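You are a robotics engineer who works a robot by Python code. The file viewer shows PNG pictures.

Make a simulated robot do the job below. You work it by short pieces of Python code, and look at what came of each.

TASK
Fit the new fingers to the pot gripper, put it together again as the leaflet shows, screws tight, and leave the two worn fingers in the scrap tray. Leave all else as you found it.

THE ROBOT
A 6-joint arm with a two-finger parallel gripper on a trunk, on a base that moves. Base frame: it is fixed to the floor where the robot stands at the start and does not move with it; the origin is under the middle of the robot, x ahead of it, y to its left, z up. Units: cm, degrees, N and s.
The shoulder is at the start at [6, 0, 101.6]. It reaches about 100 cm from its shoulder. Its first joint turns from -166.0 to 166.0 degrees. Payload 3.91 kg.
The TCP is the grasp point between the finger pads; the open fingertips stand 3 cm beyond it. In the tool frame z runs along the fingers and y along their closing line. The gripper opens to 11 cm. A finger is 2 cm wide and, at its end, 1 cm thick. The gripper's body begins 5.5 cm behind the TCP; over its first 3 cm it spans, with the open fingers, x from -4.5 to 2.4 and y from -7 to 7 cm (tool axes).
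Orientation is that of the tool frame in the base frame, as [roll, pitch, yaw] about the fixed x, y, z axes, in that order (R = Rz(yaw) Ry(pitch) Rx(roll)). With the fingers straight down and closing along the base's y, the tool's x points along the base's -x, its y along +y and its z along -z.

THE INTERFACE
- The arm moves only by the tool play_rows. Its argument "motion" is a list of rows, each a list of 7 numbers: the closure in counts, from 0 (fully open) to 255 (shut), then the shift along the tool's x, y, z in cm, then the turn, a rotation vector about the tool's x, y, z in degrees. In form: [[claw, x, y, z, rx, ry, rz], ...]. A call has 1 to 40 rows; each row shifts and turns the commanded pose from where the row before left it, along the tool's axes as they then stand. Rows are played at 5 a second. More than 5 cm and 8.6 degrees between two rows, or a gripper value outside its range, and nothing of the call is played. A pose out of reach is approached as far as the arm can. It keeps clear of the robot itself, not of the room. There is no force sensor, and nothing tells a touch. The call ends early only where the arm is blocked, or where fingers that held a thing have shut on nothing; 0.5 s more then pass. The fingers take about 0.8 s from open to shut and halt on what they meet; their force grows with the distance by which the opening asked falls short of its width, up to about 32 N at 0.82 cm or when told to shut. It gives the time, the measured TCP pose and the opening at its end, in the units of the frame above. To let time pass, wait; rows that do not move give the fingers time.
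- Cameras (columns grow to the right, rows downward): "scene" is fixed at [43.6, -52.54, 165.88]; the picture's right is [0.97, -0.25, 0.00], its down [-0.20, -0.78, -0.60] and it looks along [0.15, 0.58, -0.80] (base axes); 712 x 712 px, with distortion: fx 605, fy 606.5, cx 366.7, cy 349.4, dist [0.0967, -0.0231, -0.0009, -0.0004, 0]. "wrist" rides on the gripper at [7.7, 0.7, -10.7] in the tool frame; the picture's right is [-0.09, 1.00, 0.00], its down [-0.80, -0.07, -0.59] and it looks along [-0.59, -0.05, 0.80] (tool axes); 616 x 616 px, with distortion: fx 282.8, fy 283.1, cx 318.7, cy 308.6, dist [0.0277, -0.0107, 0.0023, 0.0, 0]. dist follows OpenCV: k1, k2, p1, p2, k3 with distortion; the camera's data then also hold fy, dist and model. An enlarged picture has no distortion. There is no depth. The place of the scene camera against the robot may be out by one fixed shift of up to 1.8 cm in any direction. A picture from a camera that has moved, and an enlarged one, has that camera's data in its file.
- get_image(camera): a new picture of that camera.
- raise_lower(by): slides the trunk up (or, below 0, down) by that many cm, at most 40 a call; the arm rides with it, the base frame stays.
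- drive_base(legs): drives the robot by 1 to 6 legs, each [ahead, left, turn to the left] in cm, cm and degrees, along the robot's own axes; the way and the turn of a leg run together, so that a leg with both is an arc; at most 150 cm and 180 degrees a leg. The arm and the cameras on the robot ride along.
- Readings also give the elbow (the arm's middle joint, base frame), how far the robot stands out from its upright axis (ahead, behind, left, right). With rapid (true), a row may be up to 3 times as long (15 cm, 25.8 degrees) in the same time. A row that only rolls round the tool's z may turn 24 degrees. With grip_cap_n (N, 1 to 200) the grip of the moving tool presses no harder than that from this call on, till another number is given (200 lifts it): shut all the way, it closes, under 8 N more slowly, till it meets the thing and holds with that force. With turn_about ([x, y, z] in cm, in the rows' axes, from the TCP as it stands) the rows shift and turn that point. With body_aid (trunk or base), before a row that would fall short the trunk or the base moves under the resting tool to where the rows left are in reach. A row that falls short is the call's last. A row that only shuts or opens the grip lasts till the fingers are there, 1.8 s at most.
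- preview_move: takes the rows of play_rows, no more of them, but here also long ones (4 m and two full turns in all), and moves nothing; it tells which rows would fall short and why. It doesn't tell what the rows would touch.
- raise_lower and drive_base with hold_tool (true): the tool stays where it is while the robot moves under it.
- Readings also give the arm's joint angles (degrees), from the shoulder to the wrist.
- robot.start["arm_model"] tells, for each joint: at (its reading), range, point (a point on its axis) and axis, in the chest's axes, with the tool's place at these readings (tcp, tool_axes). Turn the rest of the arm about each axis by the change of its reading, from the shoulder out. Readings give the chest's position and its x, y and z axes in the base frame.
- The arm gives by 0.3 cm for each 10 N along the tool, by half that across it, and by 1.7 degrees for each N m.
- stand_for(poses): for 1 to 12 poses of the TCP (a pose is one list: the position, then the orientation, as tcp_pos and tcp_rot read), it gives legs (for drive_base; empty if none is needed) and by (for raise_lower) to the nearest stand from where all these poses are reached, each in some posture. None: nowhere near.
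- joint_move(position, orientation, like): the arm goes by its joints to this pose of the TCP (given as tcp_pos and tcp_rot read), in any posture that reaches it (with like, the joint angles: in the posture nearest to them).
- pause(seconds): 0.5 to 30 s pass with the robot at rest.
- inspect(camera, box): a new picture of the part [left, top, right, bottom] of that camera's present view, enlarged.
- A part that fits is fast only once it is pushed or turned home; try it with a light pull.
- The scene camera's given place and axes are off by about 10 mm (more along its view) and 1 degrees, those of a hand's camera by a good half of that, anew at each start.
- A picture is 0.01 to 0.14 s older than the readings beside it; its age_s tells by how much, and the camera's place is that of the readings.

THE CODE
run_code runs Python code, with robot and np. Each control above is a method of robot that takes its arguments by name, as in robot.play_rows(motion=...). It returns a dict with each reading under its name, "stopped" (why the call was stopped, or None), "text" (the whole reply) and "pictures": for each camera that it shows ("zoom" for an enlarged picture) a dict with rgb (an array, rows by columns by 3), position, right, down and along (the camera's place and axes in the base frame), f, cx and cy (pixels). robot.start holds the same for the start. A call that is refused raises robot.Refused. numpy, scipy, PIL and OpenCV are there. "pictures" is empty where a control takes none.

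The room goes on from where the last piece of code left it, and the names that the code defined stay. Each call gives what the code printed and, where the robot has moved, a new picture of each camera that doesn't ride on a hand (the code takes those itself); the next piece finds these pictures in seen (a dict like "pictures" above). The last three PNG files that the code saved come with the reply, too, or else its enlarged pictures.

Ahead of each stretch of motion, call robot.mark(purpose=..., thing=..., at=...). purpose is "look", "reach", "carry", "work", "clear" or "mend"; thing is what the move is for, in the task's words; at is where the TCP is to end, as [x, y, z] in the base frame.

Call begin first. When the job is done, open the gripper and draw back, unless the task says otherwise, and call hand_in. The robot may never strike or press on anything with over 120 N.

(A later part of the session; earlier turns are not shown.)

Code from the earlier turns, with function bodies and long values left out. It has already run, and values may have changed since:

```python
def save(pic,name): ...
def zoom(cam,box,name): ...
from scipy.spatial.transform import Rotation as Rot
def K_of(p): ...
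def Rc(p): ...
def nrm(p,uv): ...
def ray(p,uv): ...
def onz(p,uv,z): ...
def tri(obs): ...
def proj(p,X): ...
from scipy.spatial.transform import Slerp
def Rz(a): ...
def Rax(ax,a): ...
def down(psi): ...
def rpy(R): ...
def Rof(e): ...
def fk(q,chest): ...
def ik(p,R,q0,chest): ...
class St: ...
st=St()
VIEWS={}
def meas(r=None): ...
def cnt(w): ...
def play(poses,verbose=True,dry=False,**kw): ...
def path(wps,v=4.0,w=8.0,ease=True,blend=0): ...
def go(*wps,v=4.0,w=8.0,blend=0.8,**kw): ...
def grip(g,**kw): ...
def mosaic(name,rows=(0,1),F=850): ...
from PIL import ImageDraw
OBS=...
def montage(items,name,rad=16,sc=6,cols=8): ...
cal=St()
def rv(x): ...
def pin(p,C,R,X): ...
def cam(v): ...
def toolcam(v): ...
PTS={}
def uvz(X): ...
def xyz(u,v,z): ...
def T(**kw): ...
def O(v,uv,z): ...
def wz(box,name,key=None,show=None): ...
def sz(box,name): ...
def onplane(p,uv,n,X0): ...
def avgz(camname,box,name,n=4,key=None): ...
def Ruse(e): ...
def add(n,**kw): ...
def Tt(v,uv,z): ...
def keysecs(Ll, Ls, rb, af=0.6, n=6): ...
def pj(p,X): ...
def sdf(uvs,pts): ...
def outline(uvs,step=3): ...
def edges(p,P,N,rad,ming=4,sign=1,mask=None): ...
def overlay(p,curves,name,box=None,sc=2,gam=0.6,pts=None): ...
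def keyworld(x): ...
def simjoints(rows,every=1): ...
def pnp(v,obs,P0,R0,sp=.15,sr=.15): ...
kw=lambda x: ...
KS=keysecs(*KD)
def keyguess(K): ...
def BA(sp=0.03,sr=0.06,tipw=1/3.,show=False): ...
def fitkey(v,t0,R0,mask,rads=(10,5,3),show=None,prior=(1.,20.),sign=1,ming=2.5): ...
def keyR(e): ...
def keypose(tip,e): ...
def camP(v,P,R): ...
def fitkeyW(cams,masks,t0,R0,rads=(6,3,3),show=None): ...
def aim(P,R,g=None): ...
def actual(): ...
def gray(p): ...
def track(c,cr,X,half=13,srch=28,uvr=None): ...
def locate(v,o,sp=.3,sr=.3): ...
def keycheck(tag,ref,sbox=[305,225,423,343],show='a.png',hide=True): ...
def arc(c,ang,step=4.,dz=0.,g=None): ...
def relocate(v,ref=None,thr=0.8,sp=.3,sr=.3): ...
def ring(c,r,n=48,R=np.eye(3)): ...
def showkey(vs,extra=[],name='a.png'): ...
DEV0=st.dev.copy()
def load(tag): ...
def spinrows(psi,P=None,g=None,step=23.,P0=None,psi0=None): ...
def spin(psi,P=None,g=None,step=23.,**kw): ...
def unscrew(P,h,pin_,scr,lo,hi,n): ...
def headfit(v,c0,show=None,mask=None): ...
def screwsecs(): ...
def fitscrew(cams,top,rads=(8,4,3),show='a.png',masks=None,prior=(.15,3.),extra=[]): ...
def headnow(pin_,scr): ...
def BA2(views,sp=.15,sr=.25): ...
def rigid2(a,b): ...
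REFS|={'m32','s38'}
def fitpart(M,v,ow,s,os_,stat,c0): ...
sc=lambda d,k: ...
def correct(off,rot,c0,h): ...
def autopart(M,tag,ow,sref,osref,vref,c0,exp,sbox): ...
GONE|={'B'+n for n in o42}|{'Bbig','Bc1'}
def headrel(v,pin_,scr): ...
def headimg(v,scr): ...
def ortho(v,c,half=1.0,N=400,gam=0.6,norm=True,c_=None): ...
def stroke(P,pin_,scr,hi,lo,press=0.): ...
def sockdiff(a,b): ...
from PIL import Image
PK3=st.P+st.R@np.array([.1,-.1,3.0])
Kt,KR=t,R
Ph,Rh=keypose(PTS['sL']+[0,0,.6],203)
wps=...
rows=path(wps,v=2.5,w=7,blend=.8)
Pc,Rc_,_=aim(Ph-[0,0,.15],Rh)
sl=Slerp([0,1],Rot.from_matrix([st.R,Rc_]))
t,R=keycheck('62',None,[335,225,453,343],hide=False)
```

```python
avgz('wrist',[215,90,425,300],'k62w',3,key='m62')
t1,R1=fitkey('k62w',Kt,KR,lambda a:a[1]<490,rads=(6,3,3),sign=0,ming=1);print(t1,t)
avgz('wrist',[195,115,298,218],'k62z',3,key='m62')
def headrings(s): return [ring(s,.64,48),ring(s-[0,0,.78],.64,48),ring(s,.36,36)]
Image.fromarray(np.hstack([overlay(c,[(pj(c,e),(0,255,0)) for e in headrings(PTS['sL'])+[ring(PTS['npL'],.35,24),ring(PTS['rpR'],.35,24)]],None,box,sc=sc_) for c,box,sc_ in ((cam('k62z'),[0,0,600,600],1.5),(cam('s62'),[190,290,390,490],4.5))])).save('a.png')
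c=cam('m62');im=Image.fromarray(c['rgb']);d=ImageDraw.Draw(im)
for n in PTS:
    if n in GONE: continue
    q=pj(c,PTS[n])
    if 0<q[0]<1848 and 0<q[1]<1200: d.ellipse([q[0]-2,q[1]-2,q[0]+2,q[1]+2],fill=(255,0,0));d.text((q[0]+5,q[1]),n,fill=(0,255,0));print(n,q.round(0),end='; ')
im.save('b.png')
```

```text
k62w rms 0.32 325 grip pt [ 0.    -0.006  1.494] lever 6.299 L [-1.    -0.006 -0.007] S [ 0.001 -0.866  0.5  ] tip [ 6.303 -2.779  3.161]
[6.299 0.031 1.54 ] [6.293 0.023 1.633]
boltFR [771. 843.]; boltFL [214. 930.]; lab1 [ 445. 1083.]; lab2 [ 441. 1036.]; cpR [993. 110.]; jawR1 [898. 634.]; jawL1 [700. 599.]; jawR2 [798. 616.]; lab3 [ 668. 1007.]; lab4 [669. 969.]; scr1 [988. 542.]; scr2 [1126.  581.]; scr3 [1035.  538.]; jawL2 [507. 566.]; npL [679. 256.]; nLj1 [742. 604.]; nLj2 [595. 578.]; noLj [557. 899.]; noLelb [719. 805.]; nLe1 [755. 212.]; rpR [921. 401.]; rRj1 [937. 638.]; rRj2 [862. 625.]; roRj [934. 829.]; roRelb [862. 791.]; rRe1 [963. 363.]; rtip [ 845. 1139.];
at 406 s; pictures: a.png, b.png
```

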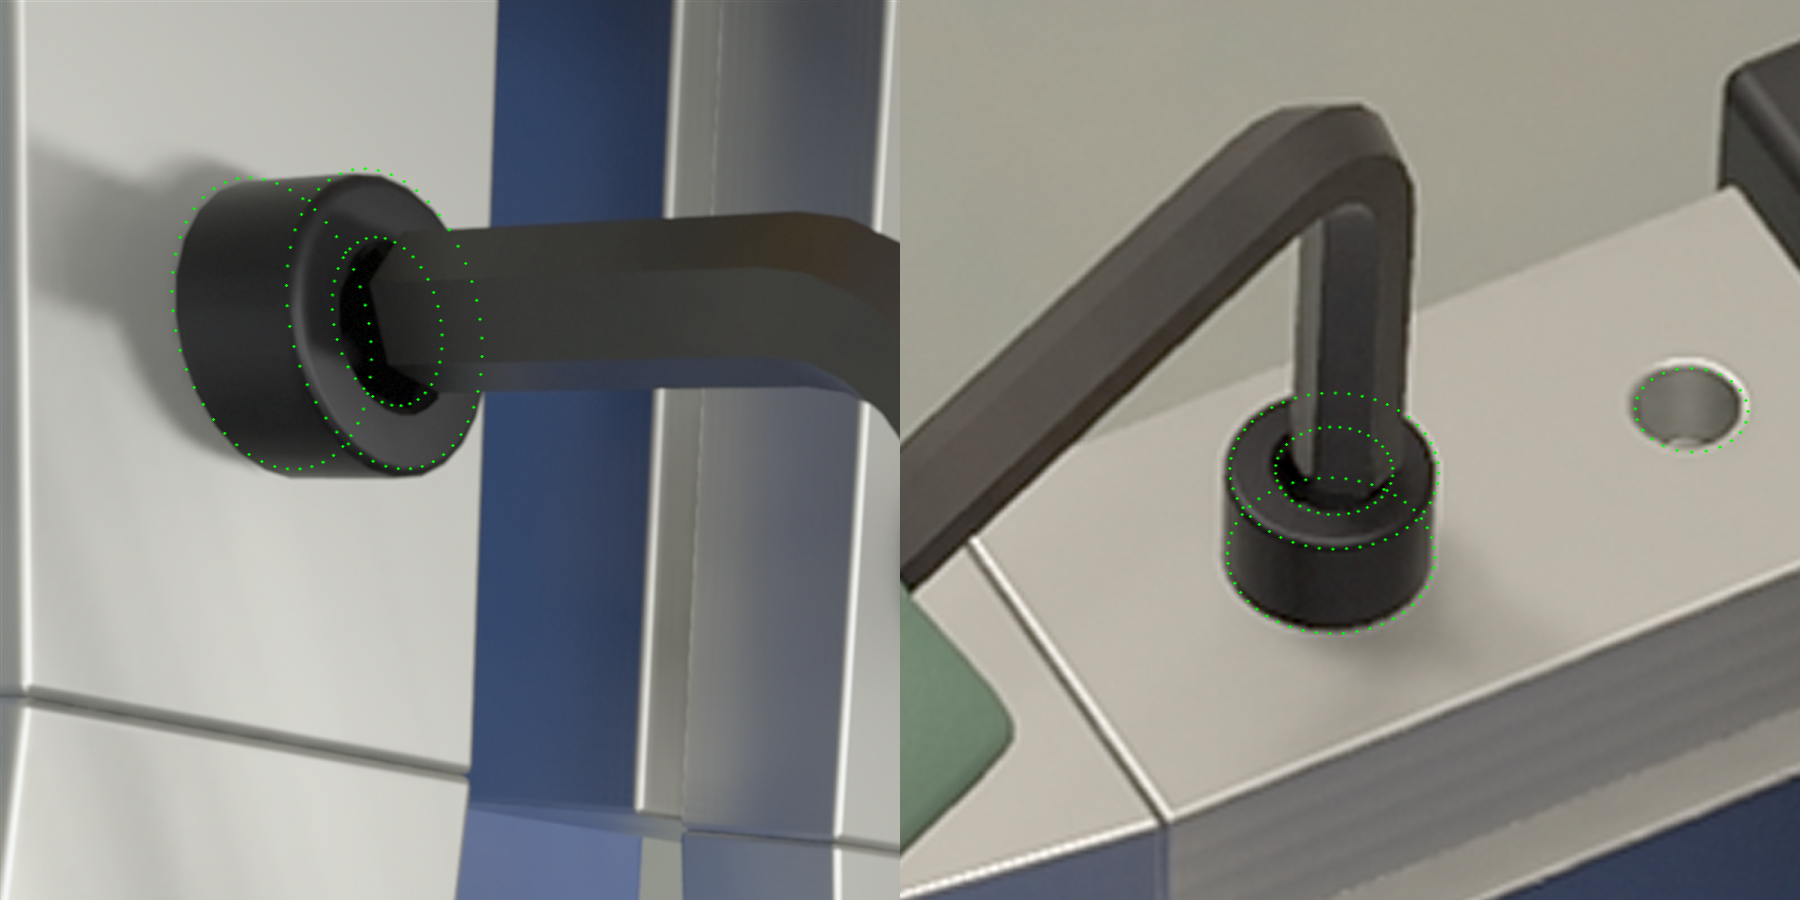

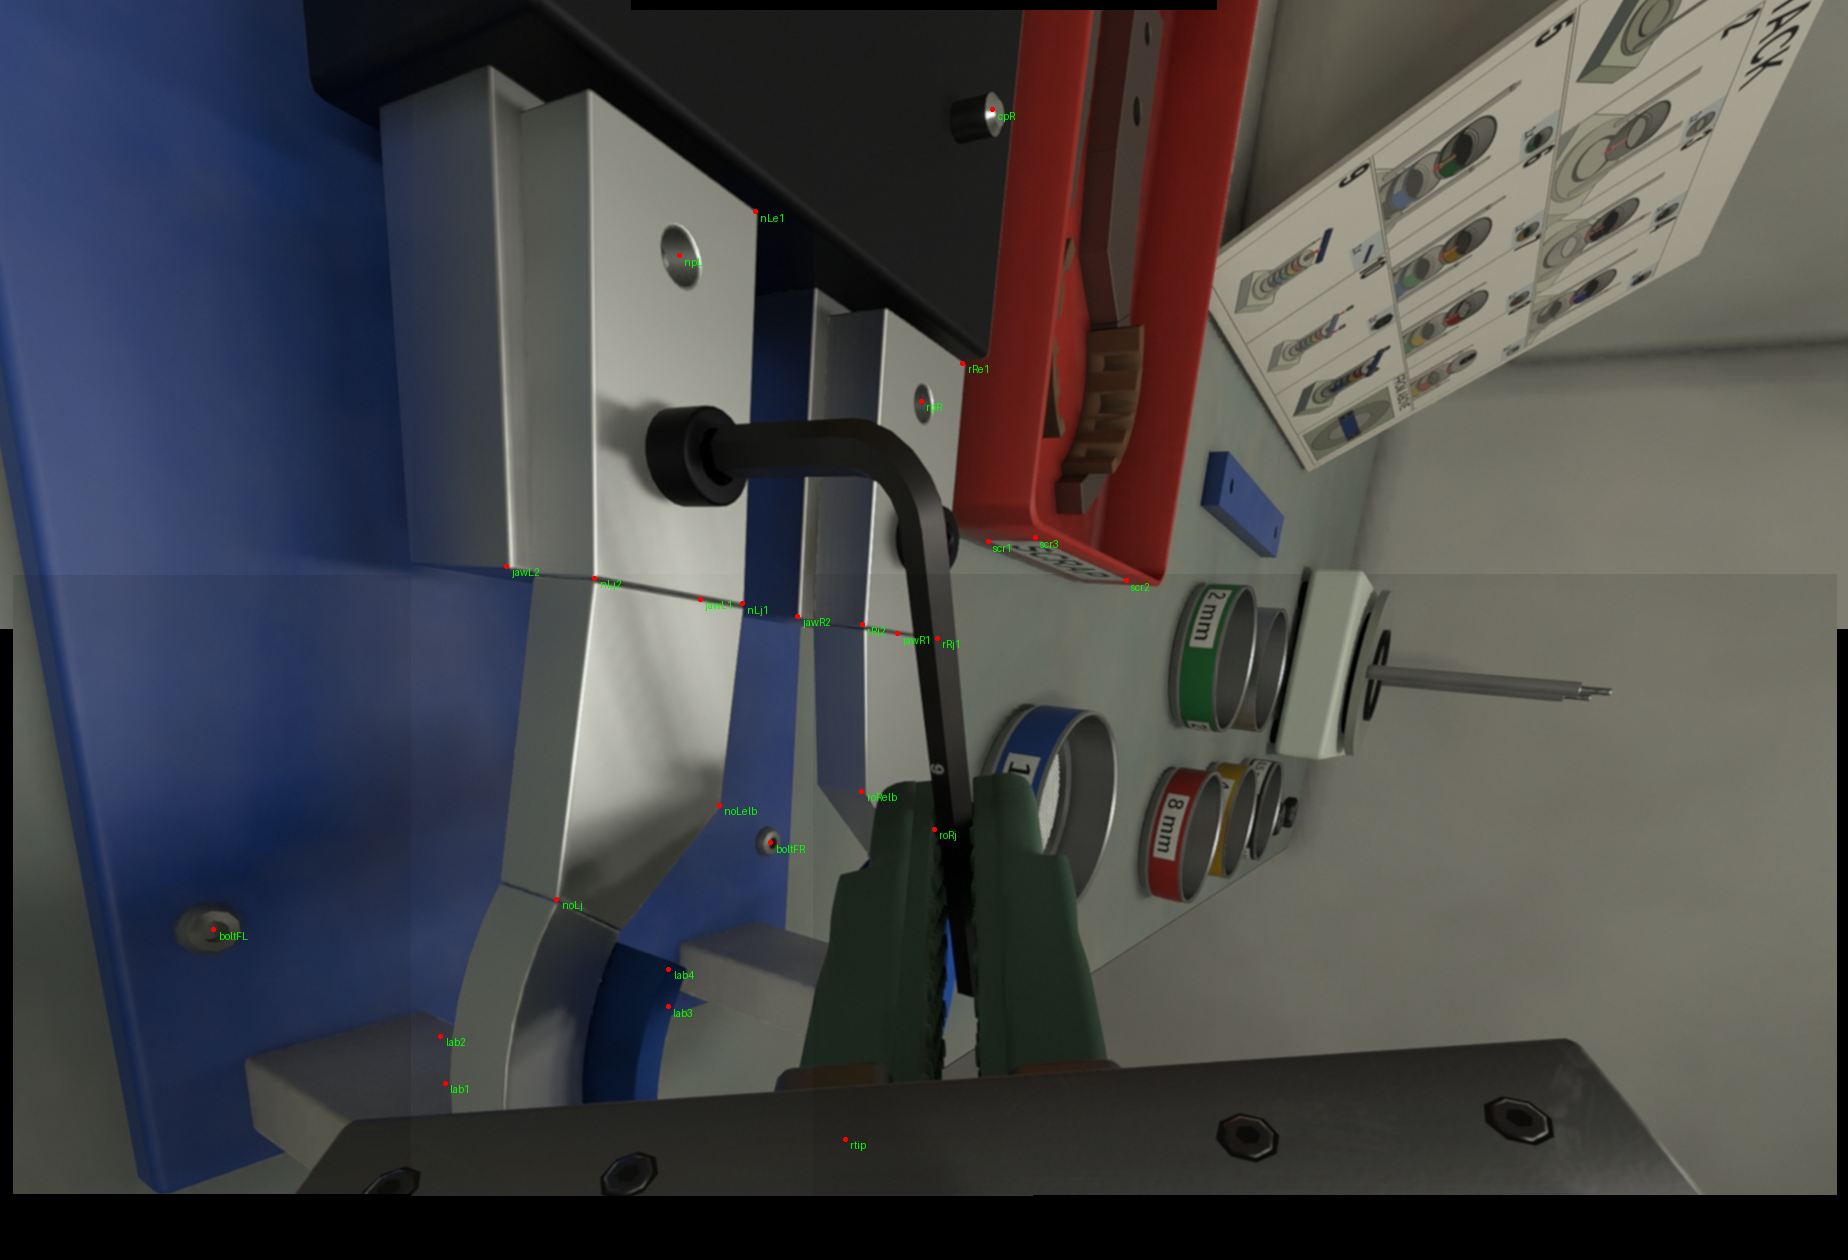

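```python
for n in OBS: OBS[n].pop('m62',None)
locate('m62',{'cpR':(994,113),'jawL2':(508,566),'npL':(681,257),'nLj1':(743,605),'nLj2':(595,578),'noLj':(557,900),'noLelb':(720,805),'nLe1':(757,212),'rRj2':(863,625),'rpR':(924,403),'rRe1':(965,366),'boltFR':(770,842),'boltFL':(214,929),'scr2':(1126,581),'jawR2':(798,617)})
REFS.append('m62') if isinstance(REFS,list) else REFS.add('m62')
Kt,KR=(t+t1)/2,R1
p=st.P+xyz(-.07,.04,0)
robot.mark(purpose='work',thing='left screw',at=[float(a) for a in p-[0,0,.62]])
play([(p-[0,0,h],st.R,255) for h in(.03,.15,.3,.45,.57,.63)])
t,R=keycheck('63',None,[335,225,453,343])
```

```text
locate m62 15 pts rms 1.03 dev [ 0.041  0.281 -0.124  0.147  0.015 -0.198]
t 407.7 cmd [55.256  9.938 92.913] err [-0.216  0.282 -0.133] rot [-0.033 -0.278 -0.317] w 0.52 q [-23.4, 39.7, 0.0, 127.1, -96.6, 57.1, -104.9] chest 101.66  
  dropped [('lab1', np.float64(29.2)), ('roRj', np.float64(32.3)), ('roRelb', np.float64(25.1))]
locate m63 15 pts rms 1.08 dev [ 0.073  0.232 -0.034  0.198  0.068 -0.16 ]
rms 0.47 tip [62.432 -2.838 88.839] S [-0.001  0.019 -1.   ] e -156.77
in hand: shift [-0.012 -0.005  0.046] turn [ 0.332  0.338 -0.035]
at 408 s; pictures: scene, a.png
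```

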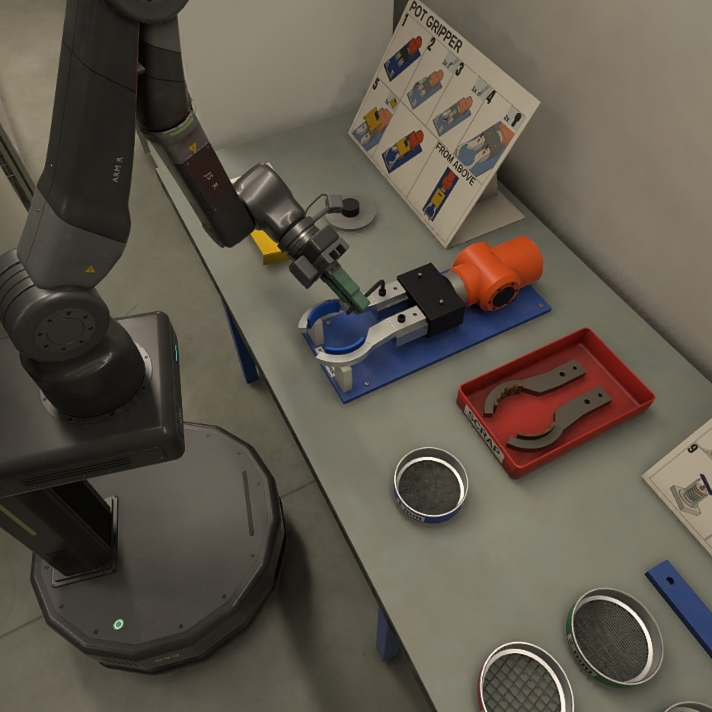

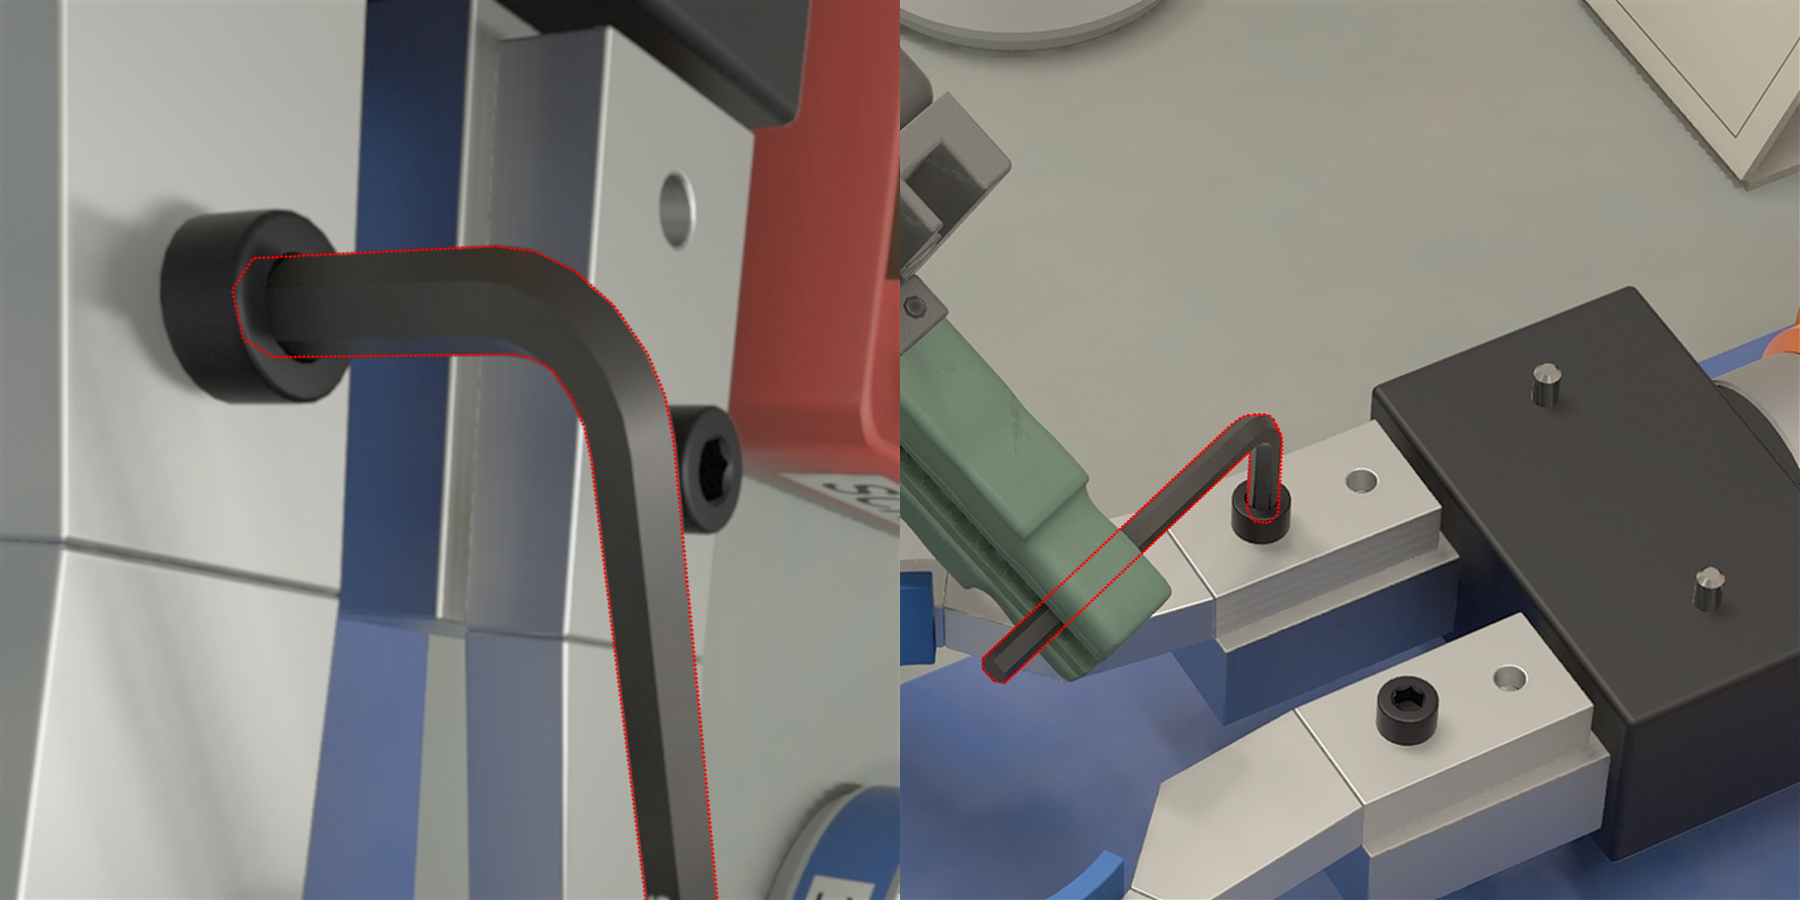

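```python
DEV0=st.dev.copy();Kt,KR=t,R;REFS.append('m63') if isinstance(REFS,list) else REFS.add('m63')
CL=PTS['sL']+xyz(-.01,0,0)-st.dev[:3];E0=203.23;TURN=0
robot.mark(purpose='work',thing='left screw',at=[float(a) for a in arc(CL,-30)[-1][0]])
def tcheck(tag,sb=[335,225,453,343]):
    t,R=keycheck(tag,None,sb);d=st.dev-DEV0;dt=st.R.T@d[:3];F=-st.R@(dt*np.array([66.7,66.7,33.3]))
    REFS.append('m'+tag) if isinstance(REFS,list) else REFS.add('m'+tag)
    print('cmd e',E0+TURN-360,'give tool',dt,'rot',d[3:],'force on key',uvz(F));return t,R
play(arc(CL,-15,2.5,dz=-.08),grip_cap_n=200);TURN-=15
t,R=tcheck('64')
```

```text
t 409.2 cmd [54.717 11.533 92.833] err [-0.137  0.167 -0.123] rot [-0.405 -0.063 -0.116] w 0.53 q [-31.1, 42.5, 0.0, 118.8, -72.2, 64.2, -110.6] chest 101.67  
  dropped [('scr2', np.float64(21.3)), ('rRj2', np.float64(25.6)), ('roRj', np.float64(11.8))]
locate m64 13 pts rms 1.85 dev [ 0.066  0.2   -0.003  0.015  0.138 -0.012]
rms 0.47 tip [62.414 -2.831 88.812] S [ 0.008  0.    -1.   ] e -171.05
in hand: shift [ 0.005 -0.009 -0.092] turn [-0.954  0.606 -0.079]
cmd e -171.77 give tool [-0.019  0.041  0.007] rot [-0.184  0.07   0.148] force on key [ 1.042  1.759 -2.243]
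at 409 s; pictures: scene, a.png
```

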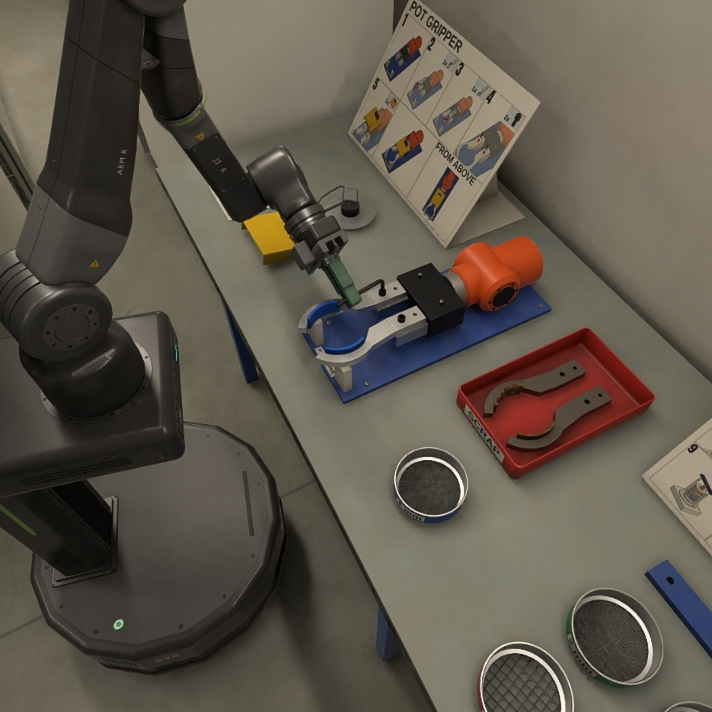

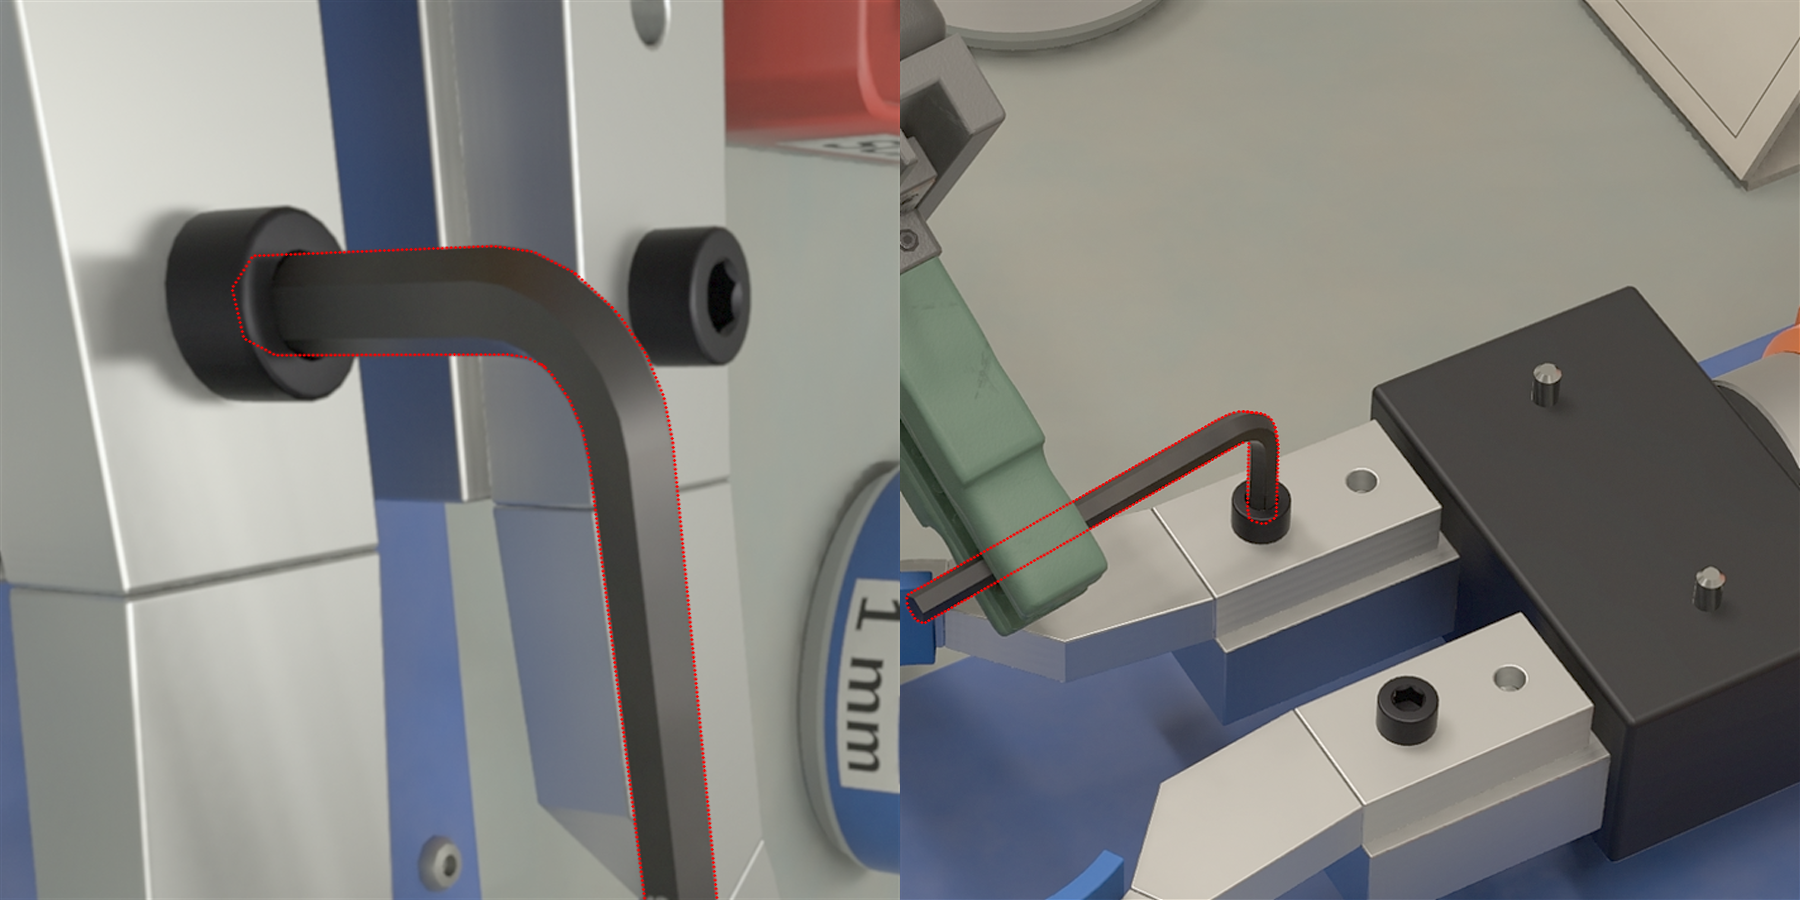

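```python
robot.mark(purpose='work',thing='left screw',at=[float(a) for a in arc(CL,-21)[-1][0]])
def lag(t,R):
    Pa,Ra=actual();L=uvz(Ra@R[:,1]);return (np.degrees(np.arctan2(L[1],L[0]))-(E0+TURN)+180)%360-180
TAG=64
for i in range(3):
    play(arc(CL,-7,2.4));TURN-=7;TAG+=1
    t,R=tcheck(str(TAG),[325,215,443,333]);print('LAG',lag(t,R))
    if lag(t,R)>1.8 or st.r['stopped']: break
```

```text
t 410.2 cmd [54.612 12.313 92.833] err [-0.262  0.127 -0.153] rot [-0.382 -0.11   0.083] w 0.53 q [-32.7, 43.7, 0.0, 114.5, -63.8, 67.8, -112.3] chest 101.67  
  dropped [('boltFR', np.float64(4.5)), ('jawR2', np.float64(4.1)), ('lab4', np.float64(18.8)), ('scr2', np.float64(22.5)), ('npL', np.float64(4.4)), ('rRj1', np.float64(23.1)), ('rRj2', np.float64(17.2)), ('roRj', np.float64(30.7)), ('rRe1', np.float64(4.2))]
locate m65 8 pts rms 1.57 dev [ 0.082  0.106 -0.031  0.287  0.16   0.243]
rms 0.48 tip [62.424 -2.836 88.808] S [ 0.011 -0.003 -1.   ] e -177.25
in hand: shift [ 0.008 -0.022 -0.161] turn [-1.352  1.159 -0.225]
cmd e -178.77 give tool [-0.027  0.066  0.104] rot [0.089 0.092 0.403] force on key [ 1.645  5.272 -2.012]
LAG 1.5234501270196006
t 411.0 cmd [54.603 13.1   92.833] err [-0.103  0.12  -0.033] rot [-0.096 -0.015  0.484] w 0.53 q [-33.6, 45.1, 0.0, 109.8, -56.0, 72.1, -114.0] chest 101.67  
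  dropped [('boltFR', np.float64(4.9)), ('boltFL', np.float64(5.7)), ('scr2', np.float64(24.6)), ('rRj1', np.float64(20.5)), ('roRj', np.float64(13.2)), ('roRelb', np.float64(18.1)), ('rRe1', np.float64(5.5))]
locate m66 7 pts rms 1.58 dev [0.09  0.07  0.033 0.417 0.518 0.457]
rms 0.61 tip [62.419 -2.851 88.819] S [ 0.008 -0.004 -1.   ] e 176.35
in hand: shift [-0.001 -0.028 -0.155] turn [-1.529  1.586 -0.254]
cmd e -185.77 give tool [-0.009  0.141  0.106] rot [0.219 0.45  0.617] force on key [ 1.338  7.729 -6.322]
LAG 2.1217773342012833
at 411 s; pictures: scene, a.png
```

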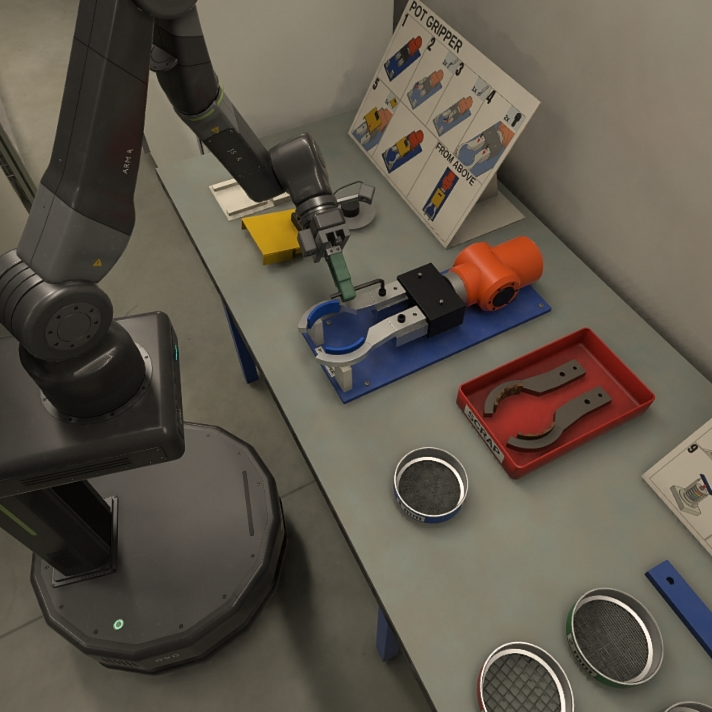

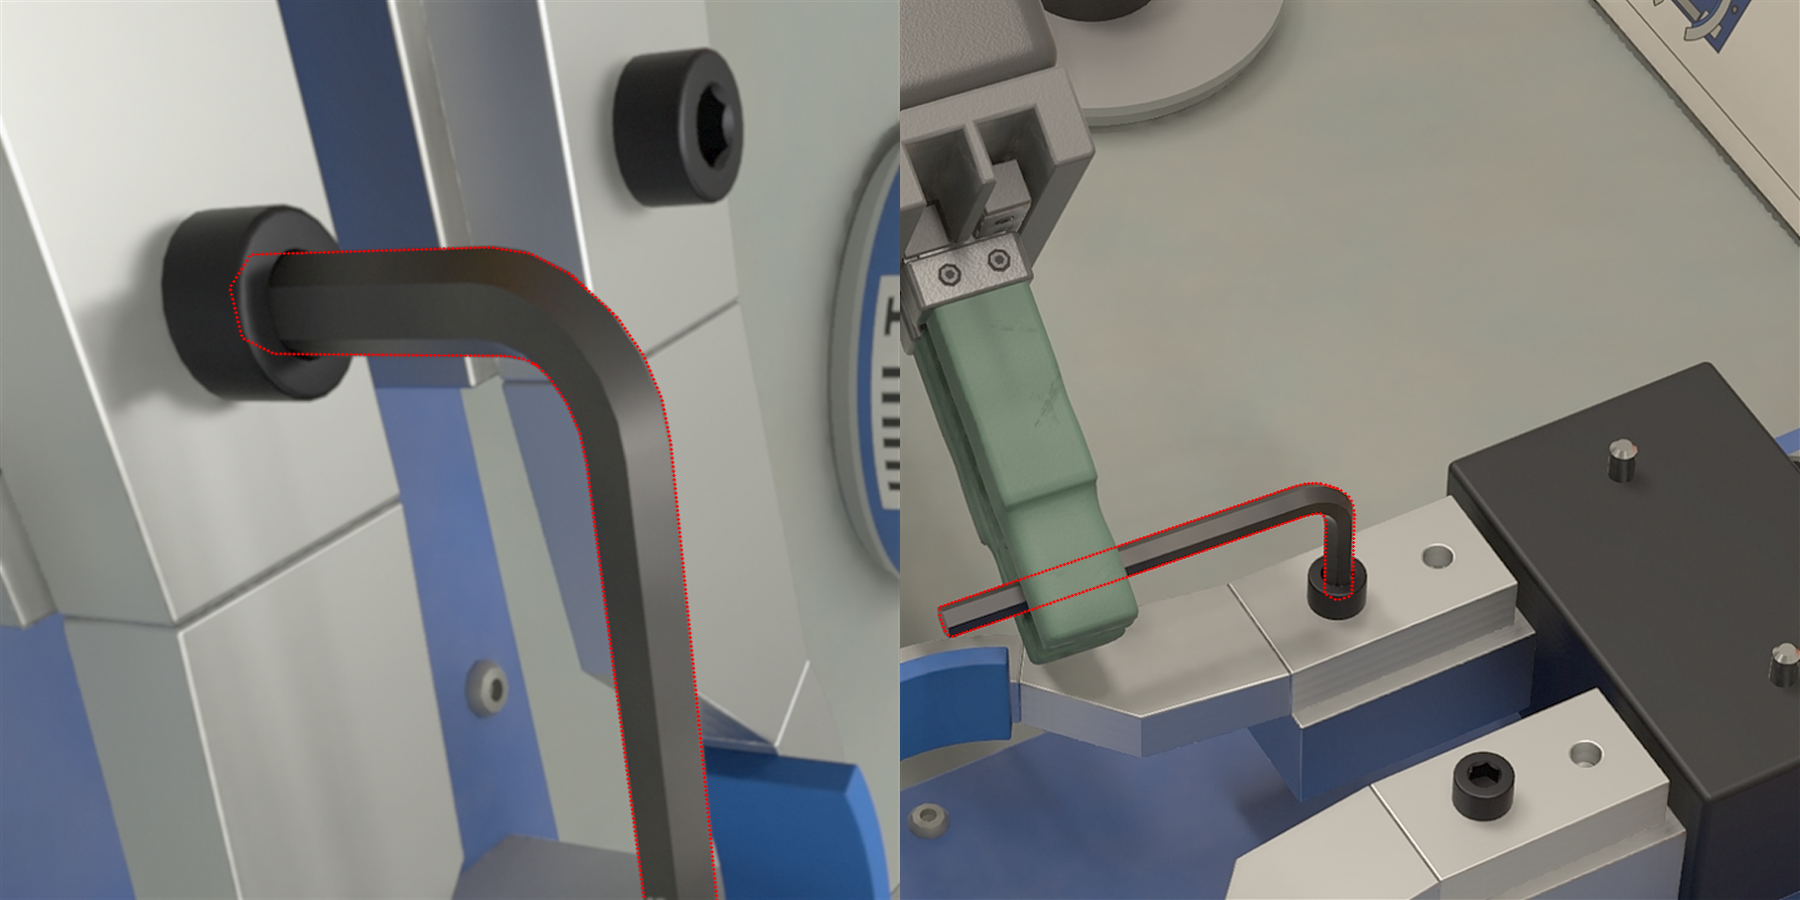

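```python
avgz('scene',[280,215,440,375],'s66b',2)
ga,gb=[gray(VIEWS[k]) for k in('s62b','s66b')]
gb=gb*np.median(ga[400:])/np.median(gb[400:])
Image.fromarray(np.clip(np.dstack([ga,gb,gb]),0,255).astype(np.uint8)).resize((1068,1068)).save('a.png')
def marks(v,name='b.png'):
    c=cam(v);im=Image.fromarray(c['rgb']);d=ImageDraw.Draw(im)
    for n in PTS:
        if n in GONE: continue
        q=pj(c,PTS[n])
        if 0<q[0]<1848 and 0<q[1]<1200 and (PTS[n]-c['position'])@c['along']>0: d.ellipse([q[0]-2,q[1]-2,q[0]+2,q[1]+2],fill=(255,0,0));d.text((q[0]+5,q[1]),n,fill=(0,255,0));print(n,q.round(0),end='; ')
    im.save(name)
marks('m66')
avgz('wrist',[215,90,425,300],'k66w',3,key='m66')
t1,R1=fitkey('k66w',Kt,KR,lambda a:a[1]<490 and a[0]>110,rads=(6,3,3),sign=0,ming=1);print(t1,t)
```

```text
boltFR [851. 653.]; boltFL [476. 929.]; lab1 [668. 962.]; lab2 [652. 931.]; jawR1 [934. 441.]; jawL1 [751. 537.]; jawR2 [838. 492.]; lab3 [808. 835.]; lab4 [799. 804.]; scr1 [990. 173.]; scr2 [1166.  140.]; scr3 [1047.  153.]; jawL2 [596. 620.]; npL [636. 225.]; nLj1 [799. 551.]; nLj2 [680. 620.]; noLj [740. 887.]; noLelb [832. 741.]; nLe1 [685.  95.]; ntip [ 902. 1053.]; rpR [905. 179.]; rRj1 [979. 447.]; rRj2 [906. 489.]; roRj [1014.  639.]; roRelb [943. 649.]; rRe1 [939.  84.]; rtip [994. 931.]; k66w rms 0.41 282 grip pt [0.    0.004 1.451] lever 6.313 L [-1.     0.     0.023] S [ 0.011 -0.865  0.501] tip [ 6.347 -2.804  2.934]
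[6.311 0.003 1.308] [ 6.283 -0.006  1.477]
at 411 s; pictures: a.png, b.png
```

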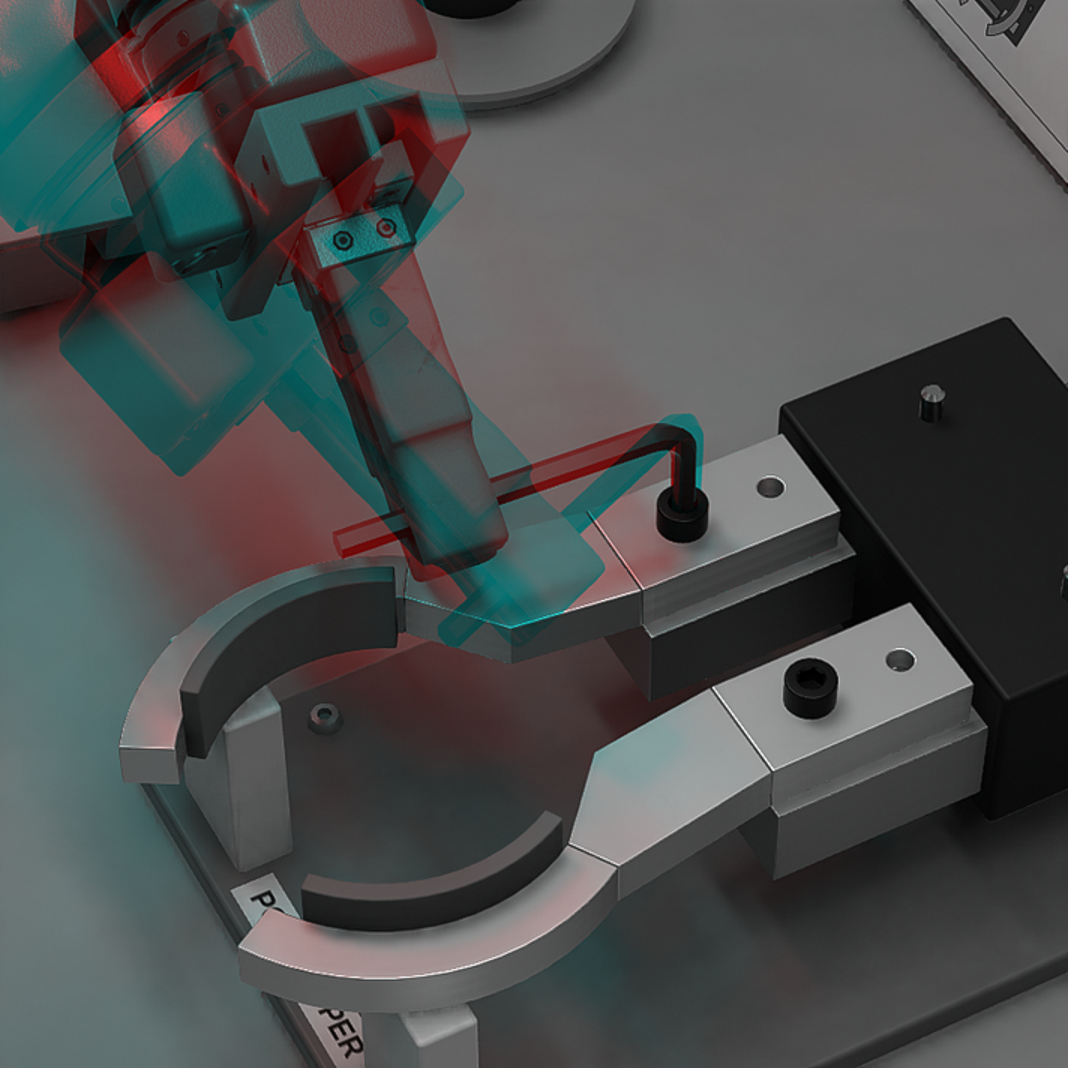

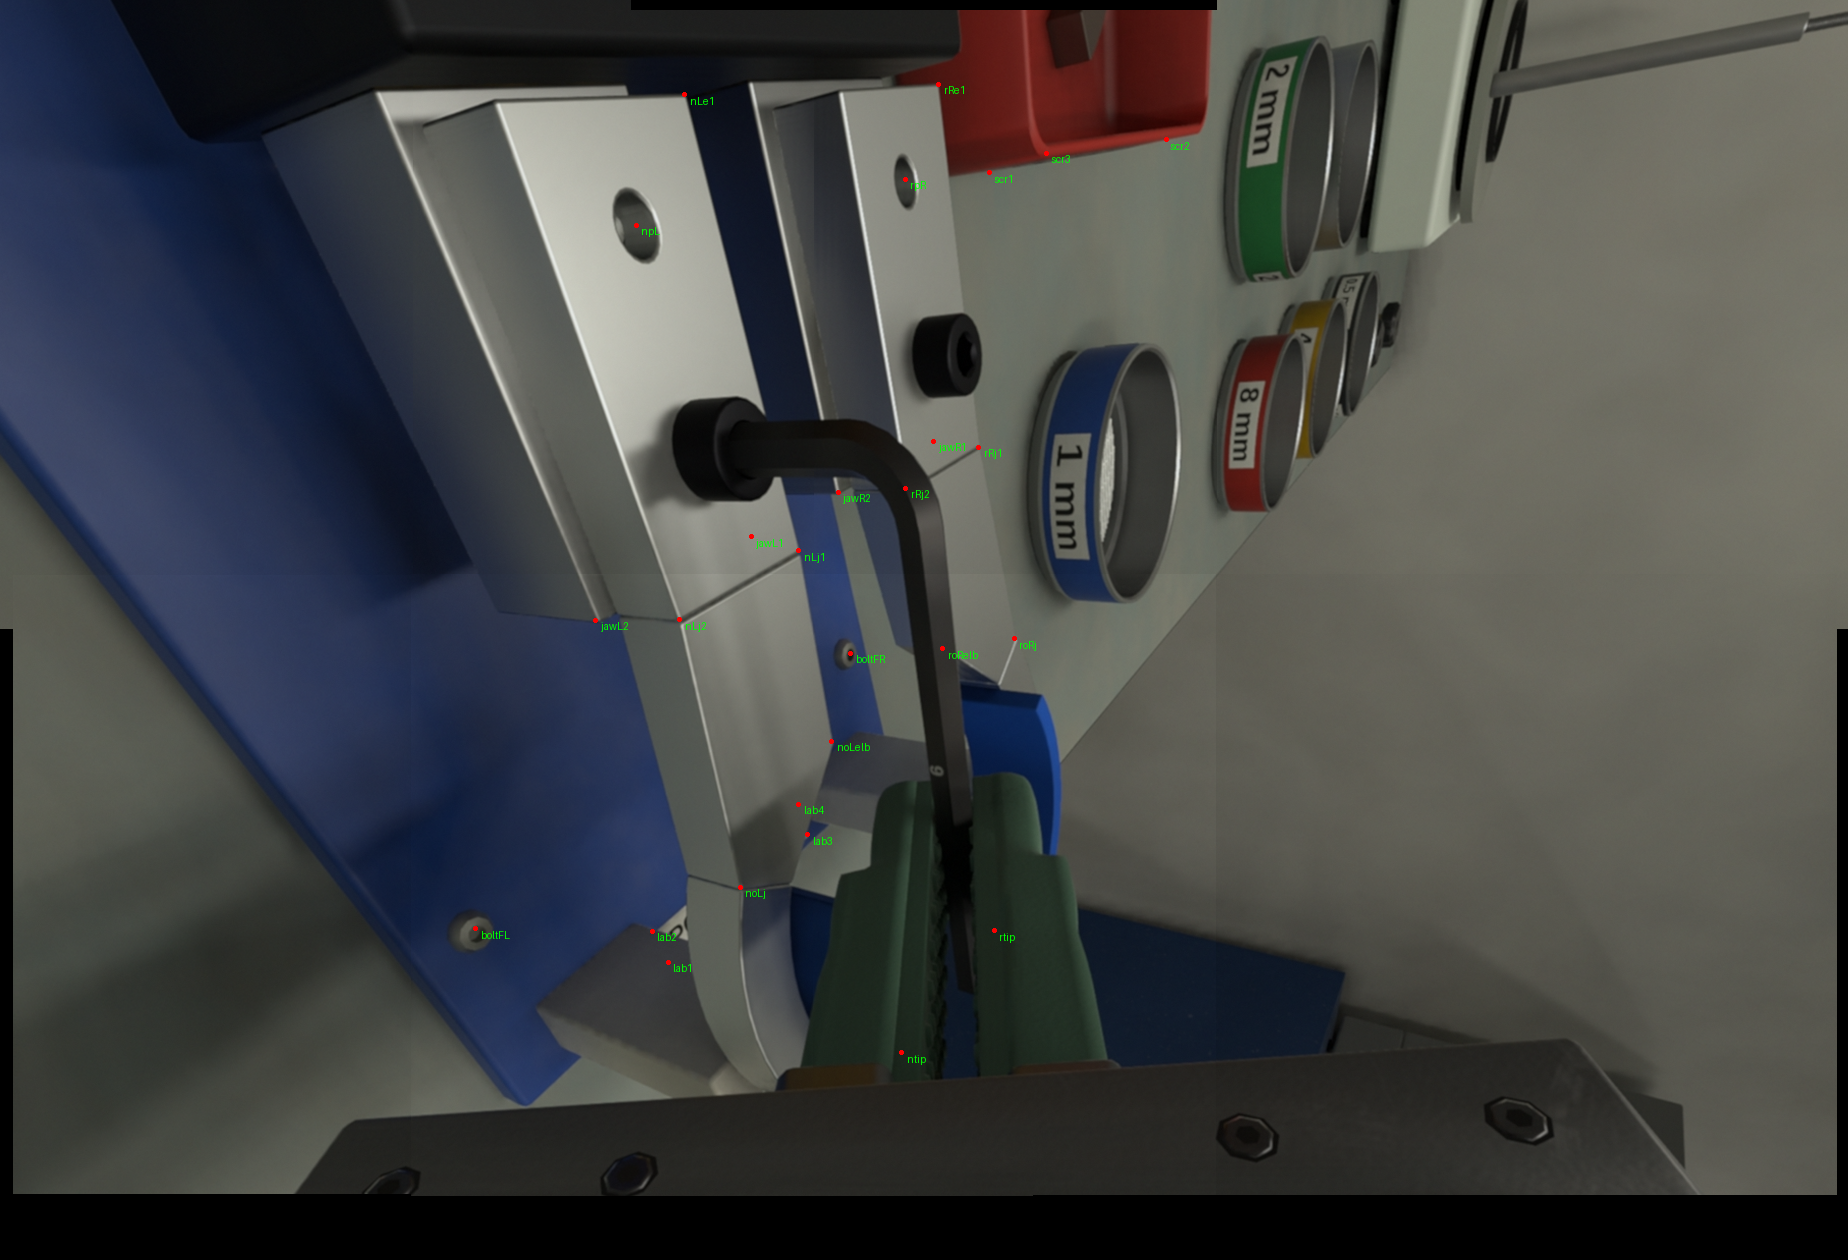

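```python
robot.mark(purpose='work',thing='left screw',at=[float(a) for a in arc(CL,-18)[-1][0]])
l0=lag(t,R)
for i in range(3):
    play(arc(CL,-6,2.));TURN-=6;TAG+=1
    t,R=tcheck(str(TAG),[325,205,443,323]);l=lag(t,R);print('LAG',l)
    if l-l0>2 or l>5 or st.r['stopped']: break
    l0=l
```

```text
t 412.2 cmd [54.672 13.772 92.833] err [-0.152  0.078 -0.213] rot [-0.608  0.166  0.284] w 0.5 q [-33.9, 46.6, 0.0, 105.4, -50.2, 76.3, -114.7] chest 101.67  
  dropped [('boltFR', np.float64(4.9)), ('rRj1', np.float64(26.7)), ('rRj2', np.float64(28.5))]
locate m67 8 pts rms 1.26 dev [ 0.052 -0.049 -0.025  0.436  0.243  0.566]
rms 0.45 tip [62.415 -2.81  88.818] S [ 0.01   0.007 -1.   ] e 170.8
in hand: shift [ 0.012 -0.056 -0.264] turn [-0.821  1.801 -0.57 ]
cmd e -191.77 give tool [-0.037  0.15   0.236] rot [0.238 0.175 0.726] force on key [ 4.754 11.133 -4.624]
LAG 2.5694985903409133
t 413.1 cmd [54.81  14.433 92.833] err [-0.32  -0.023  0.007] rot [-0.184  0.31   0.484] w 0.5 q [-33.7, 47.8, 0.0, 101.4, -45.2, 80.1, -115.0] chest 101.66  
locate m68 10 pts rms 1.86 dev [ 0.044 -0.042  0.019  0.195  0.418  0.66 ]
rms 0.5 tip [62.4   -2.866 88.807] S [ 0.003 -0.014 -1.   ] e 165.52
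in hand: shift [-0.    -0.088 -0.242] turn [-1.758  2.374 -0.81 ]
cmd e -197.77 give tool [-0.016  0.186  0.21 ] rot [-0.004  0.35   0.82 ] force on key [ 4.689 11.436 -7.124]
LAG 3.290997986850641
t 414.0 cmd [55.017 15.075 92.833] err [-0.227  0.055 -0.113] rot [-0.234  0.441  0.485] w 0.5 q [-33.2, 49.2, 0.0, 97.1, -40.4, 84.2, -114.9] chest 101.66  
  dropped [('jawR2', np.float64(4.3)), ('jawL2', np.float64(5.1)), ('rRj1', np.float64(27.6)), ('roRelb', np.float64(22.4))]
locate m69 7 pts rms 1.77 dev [ 0.02  -0.004  0.021 -0.034  0.4    0.549]
rms 0.64 tip [62.379 -2.88  88.796] S [-0.004 -0.024 -1.   ] e 159.59
in hand: shift [-0.002 -0.106 -0.227] turn [-2.1    2.468 -0.997]
cmd e -203.77 give tool [-0.016  0.171  0.18 ] rot [-0.232  0.333  0.709] force on key [ 5.315  9.617 -6.771]
LAG 3.3586965341218047
at 414 s; pictures: scene, a.png
```

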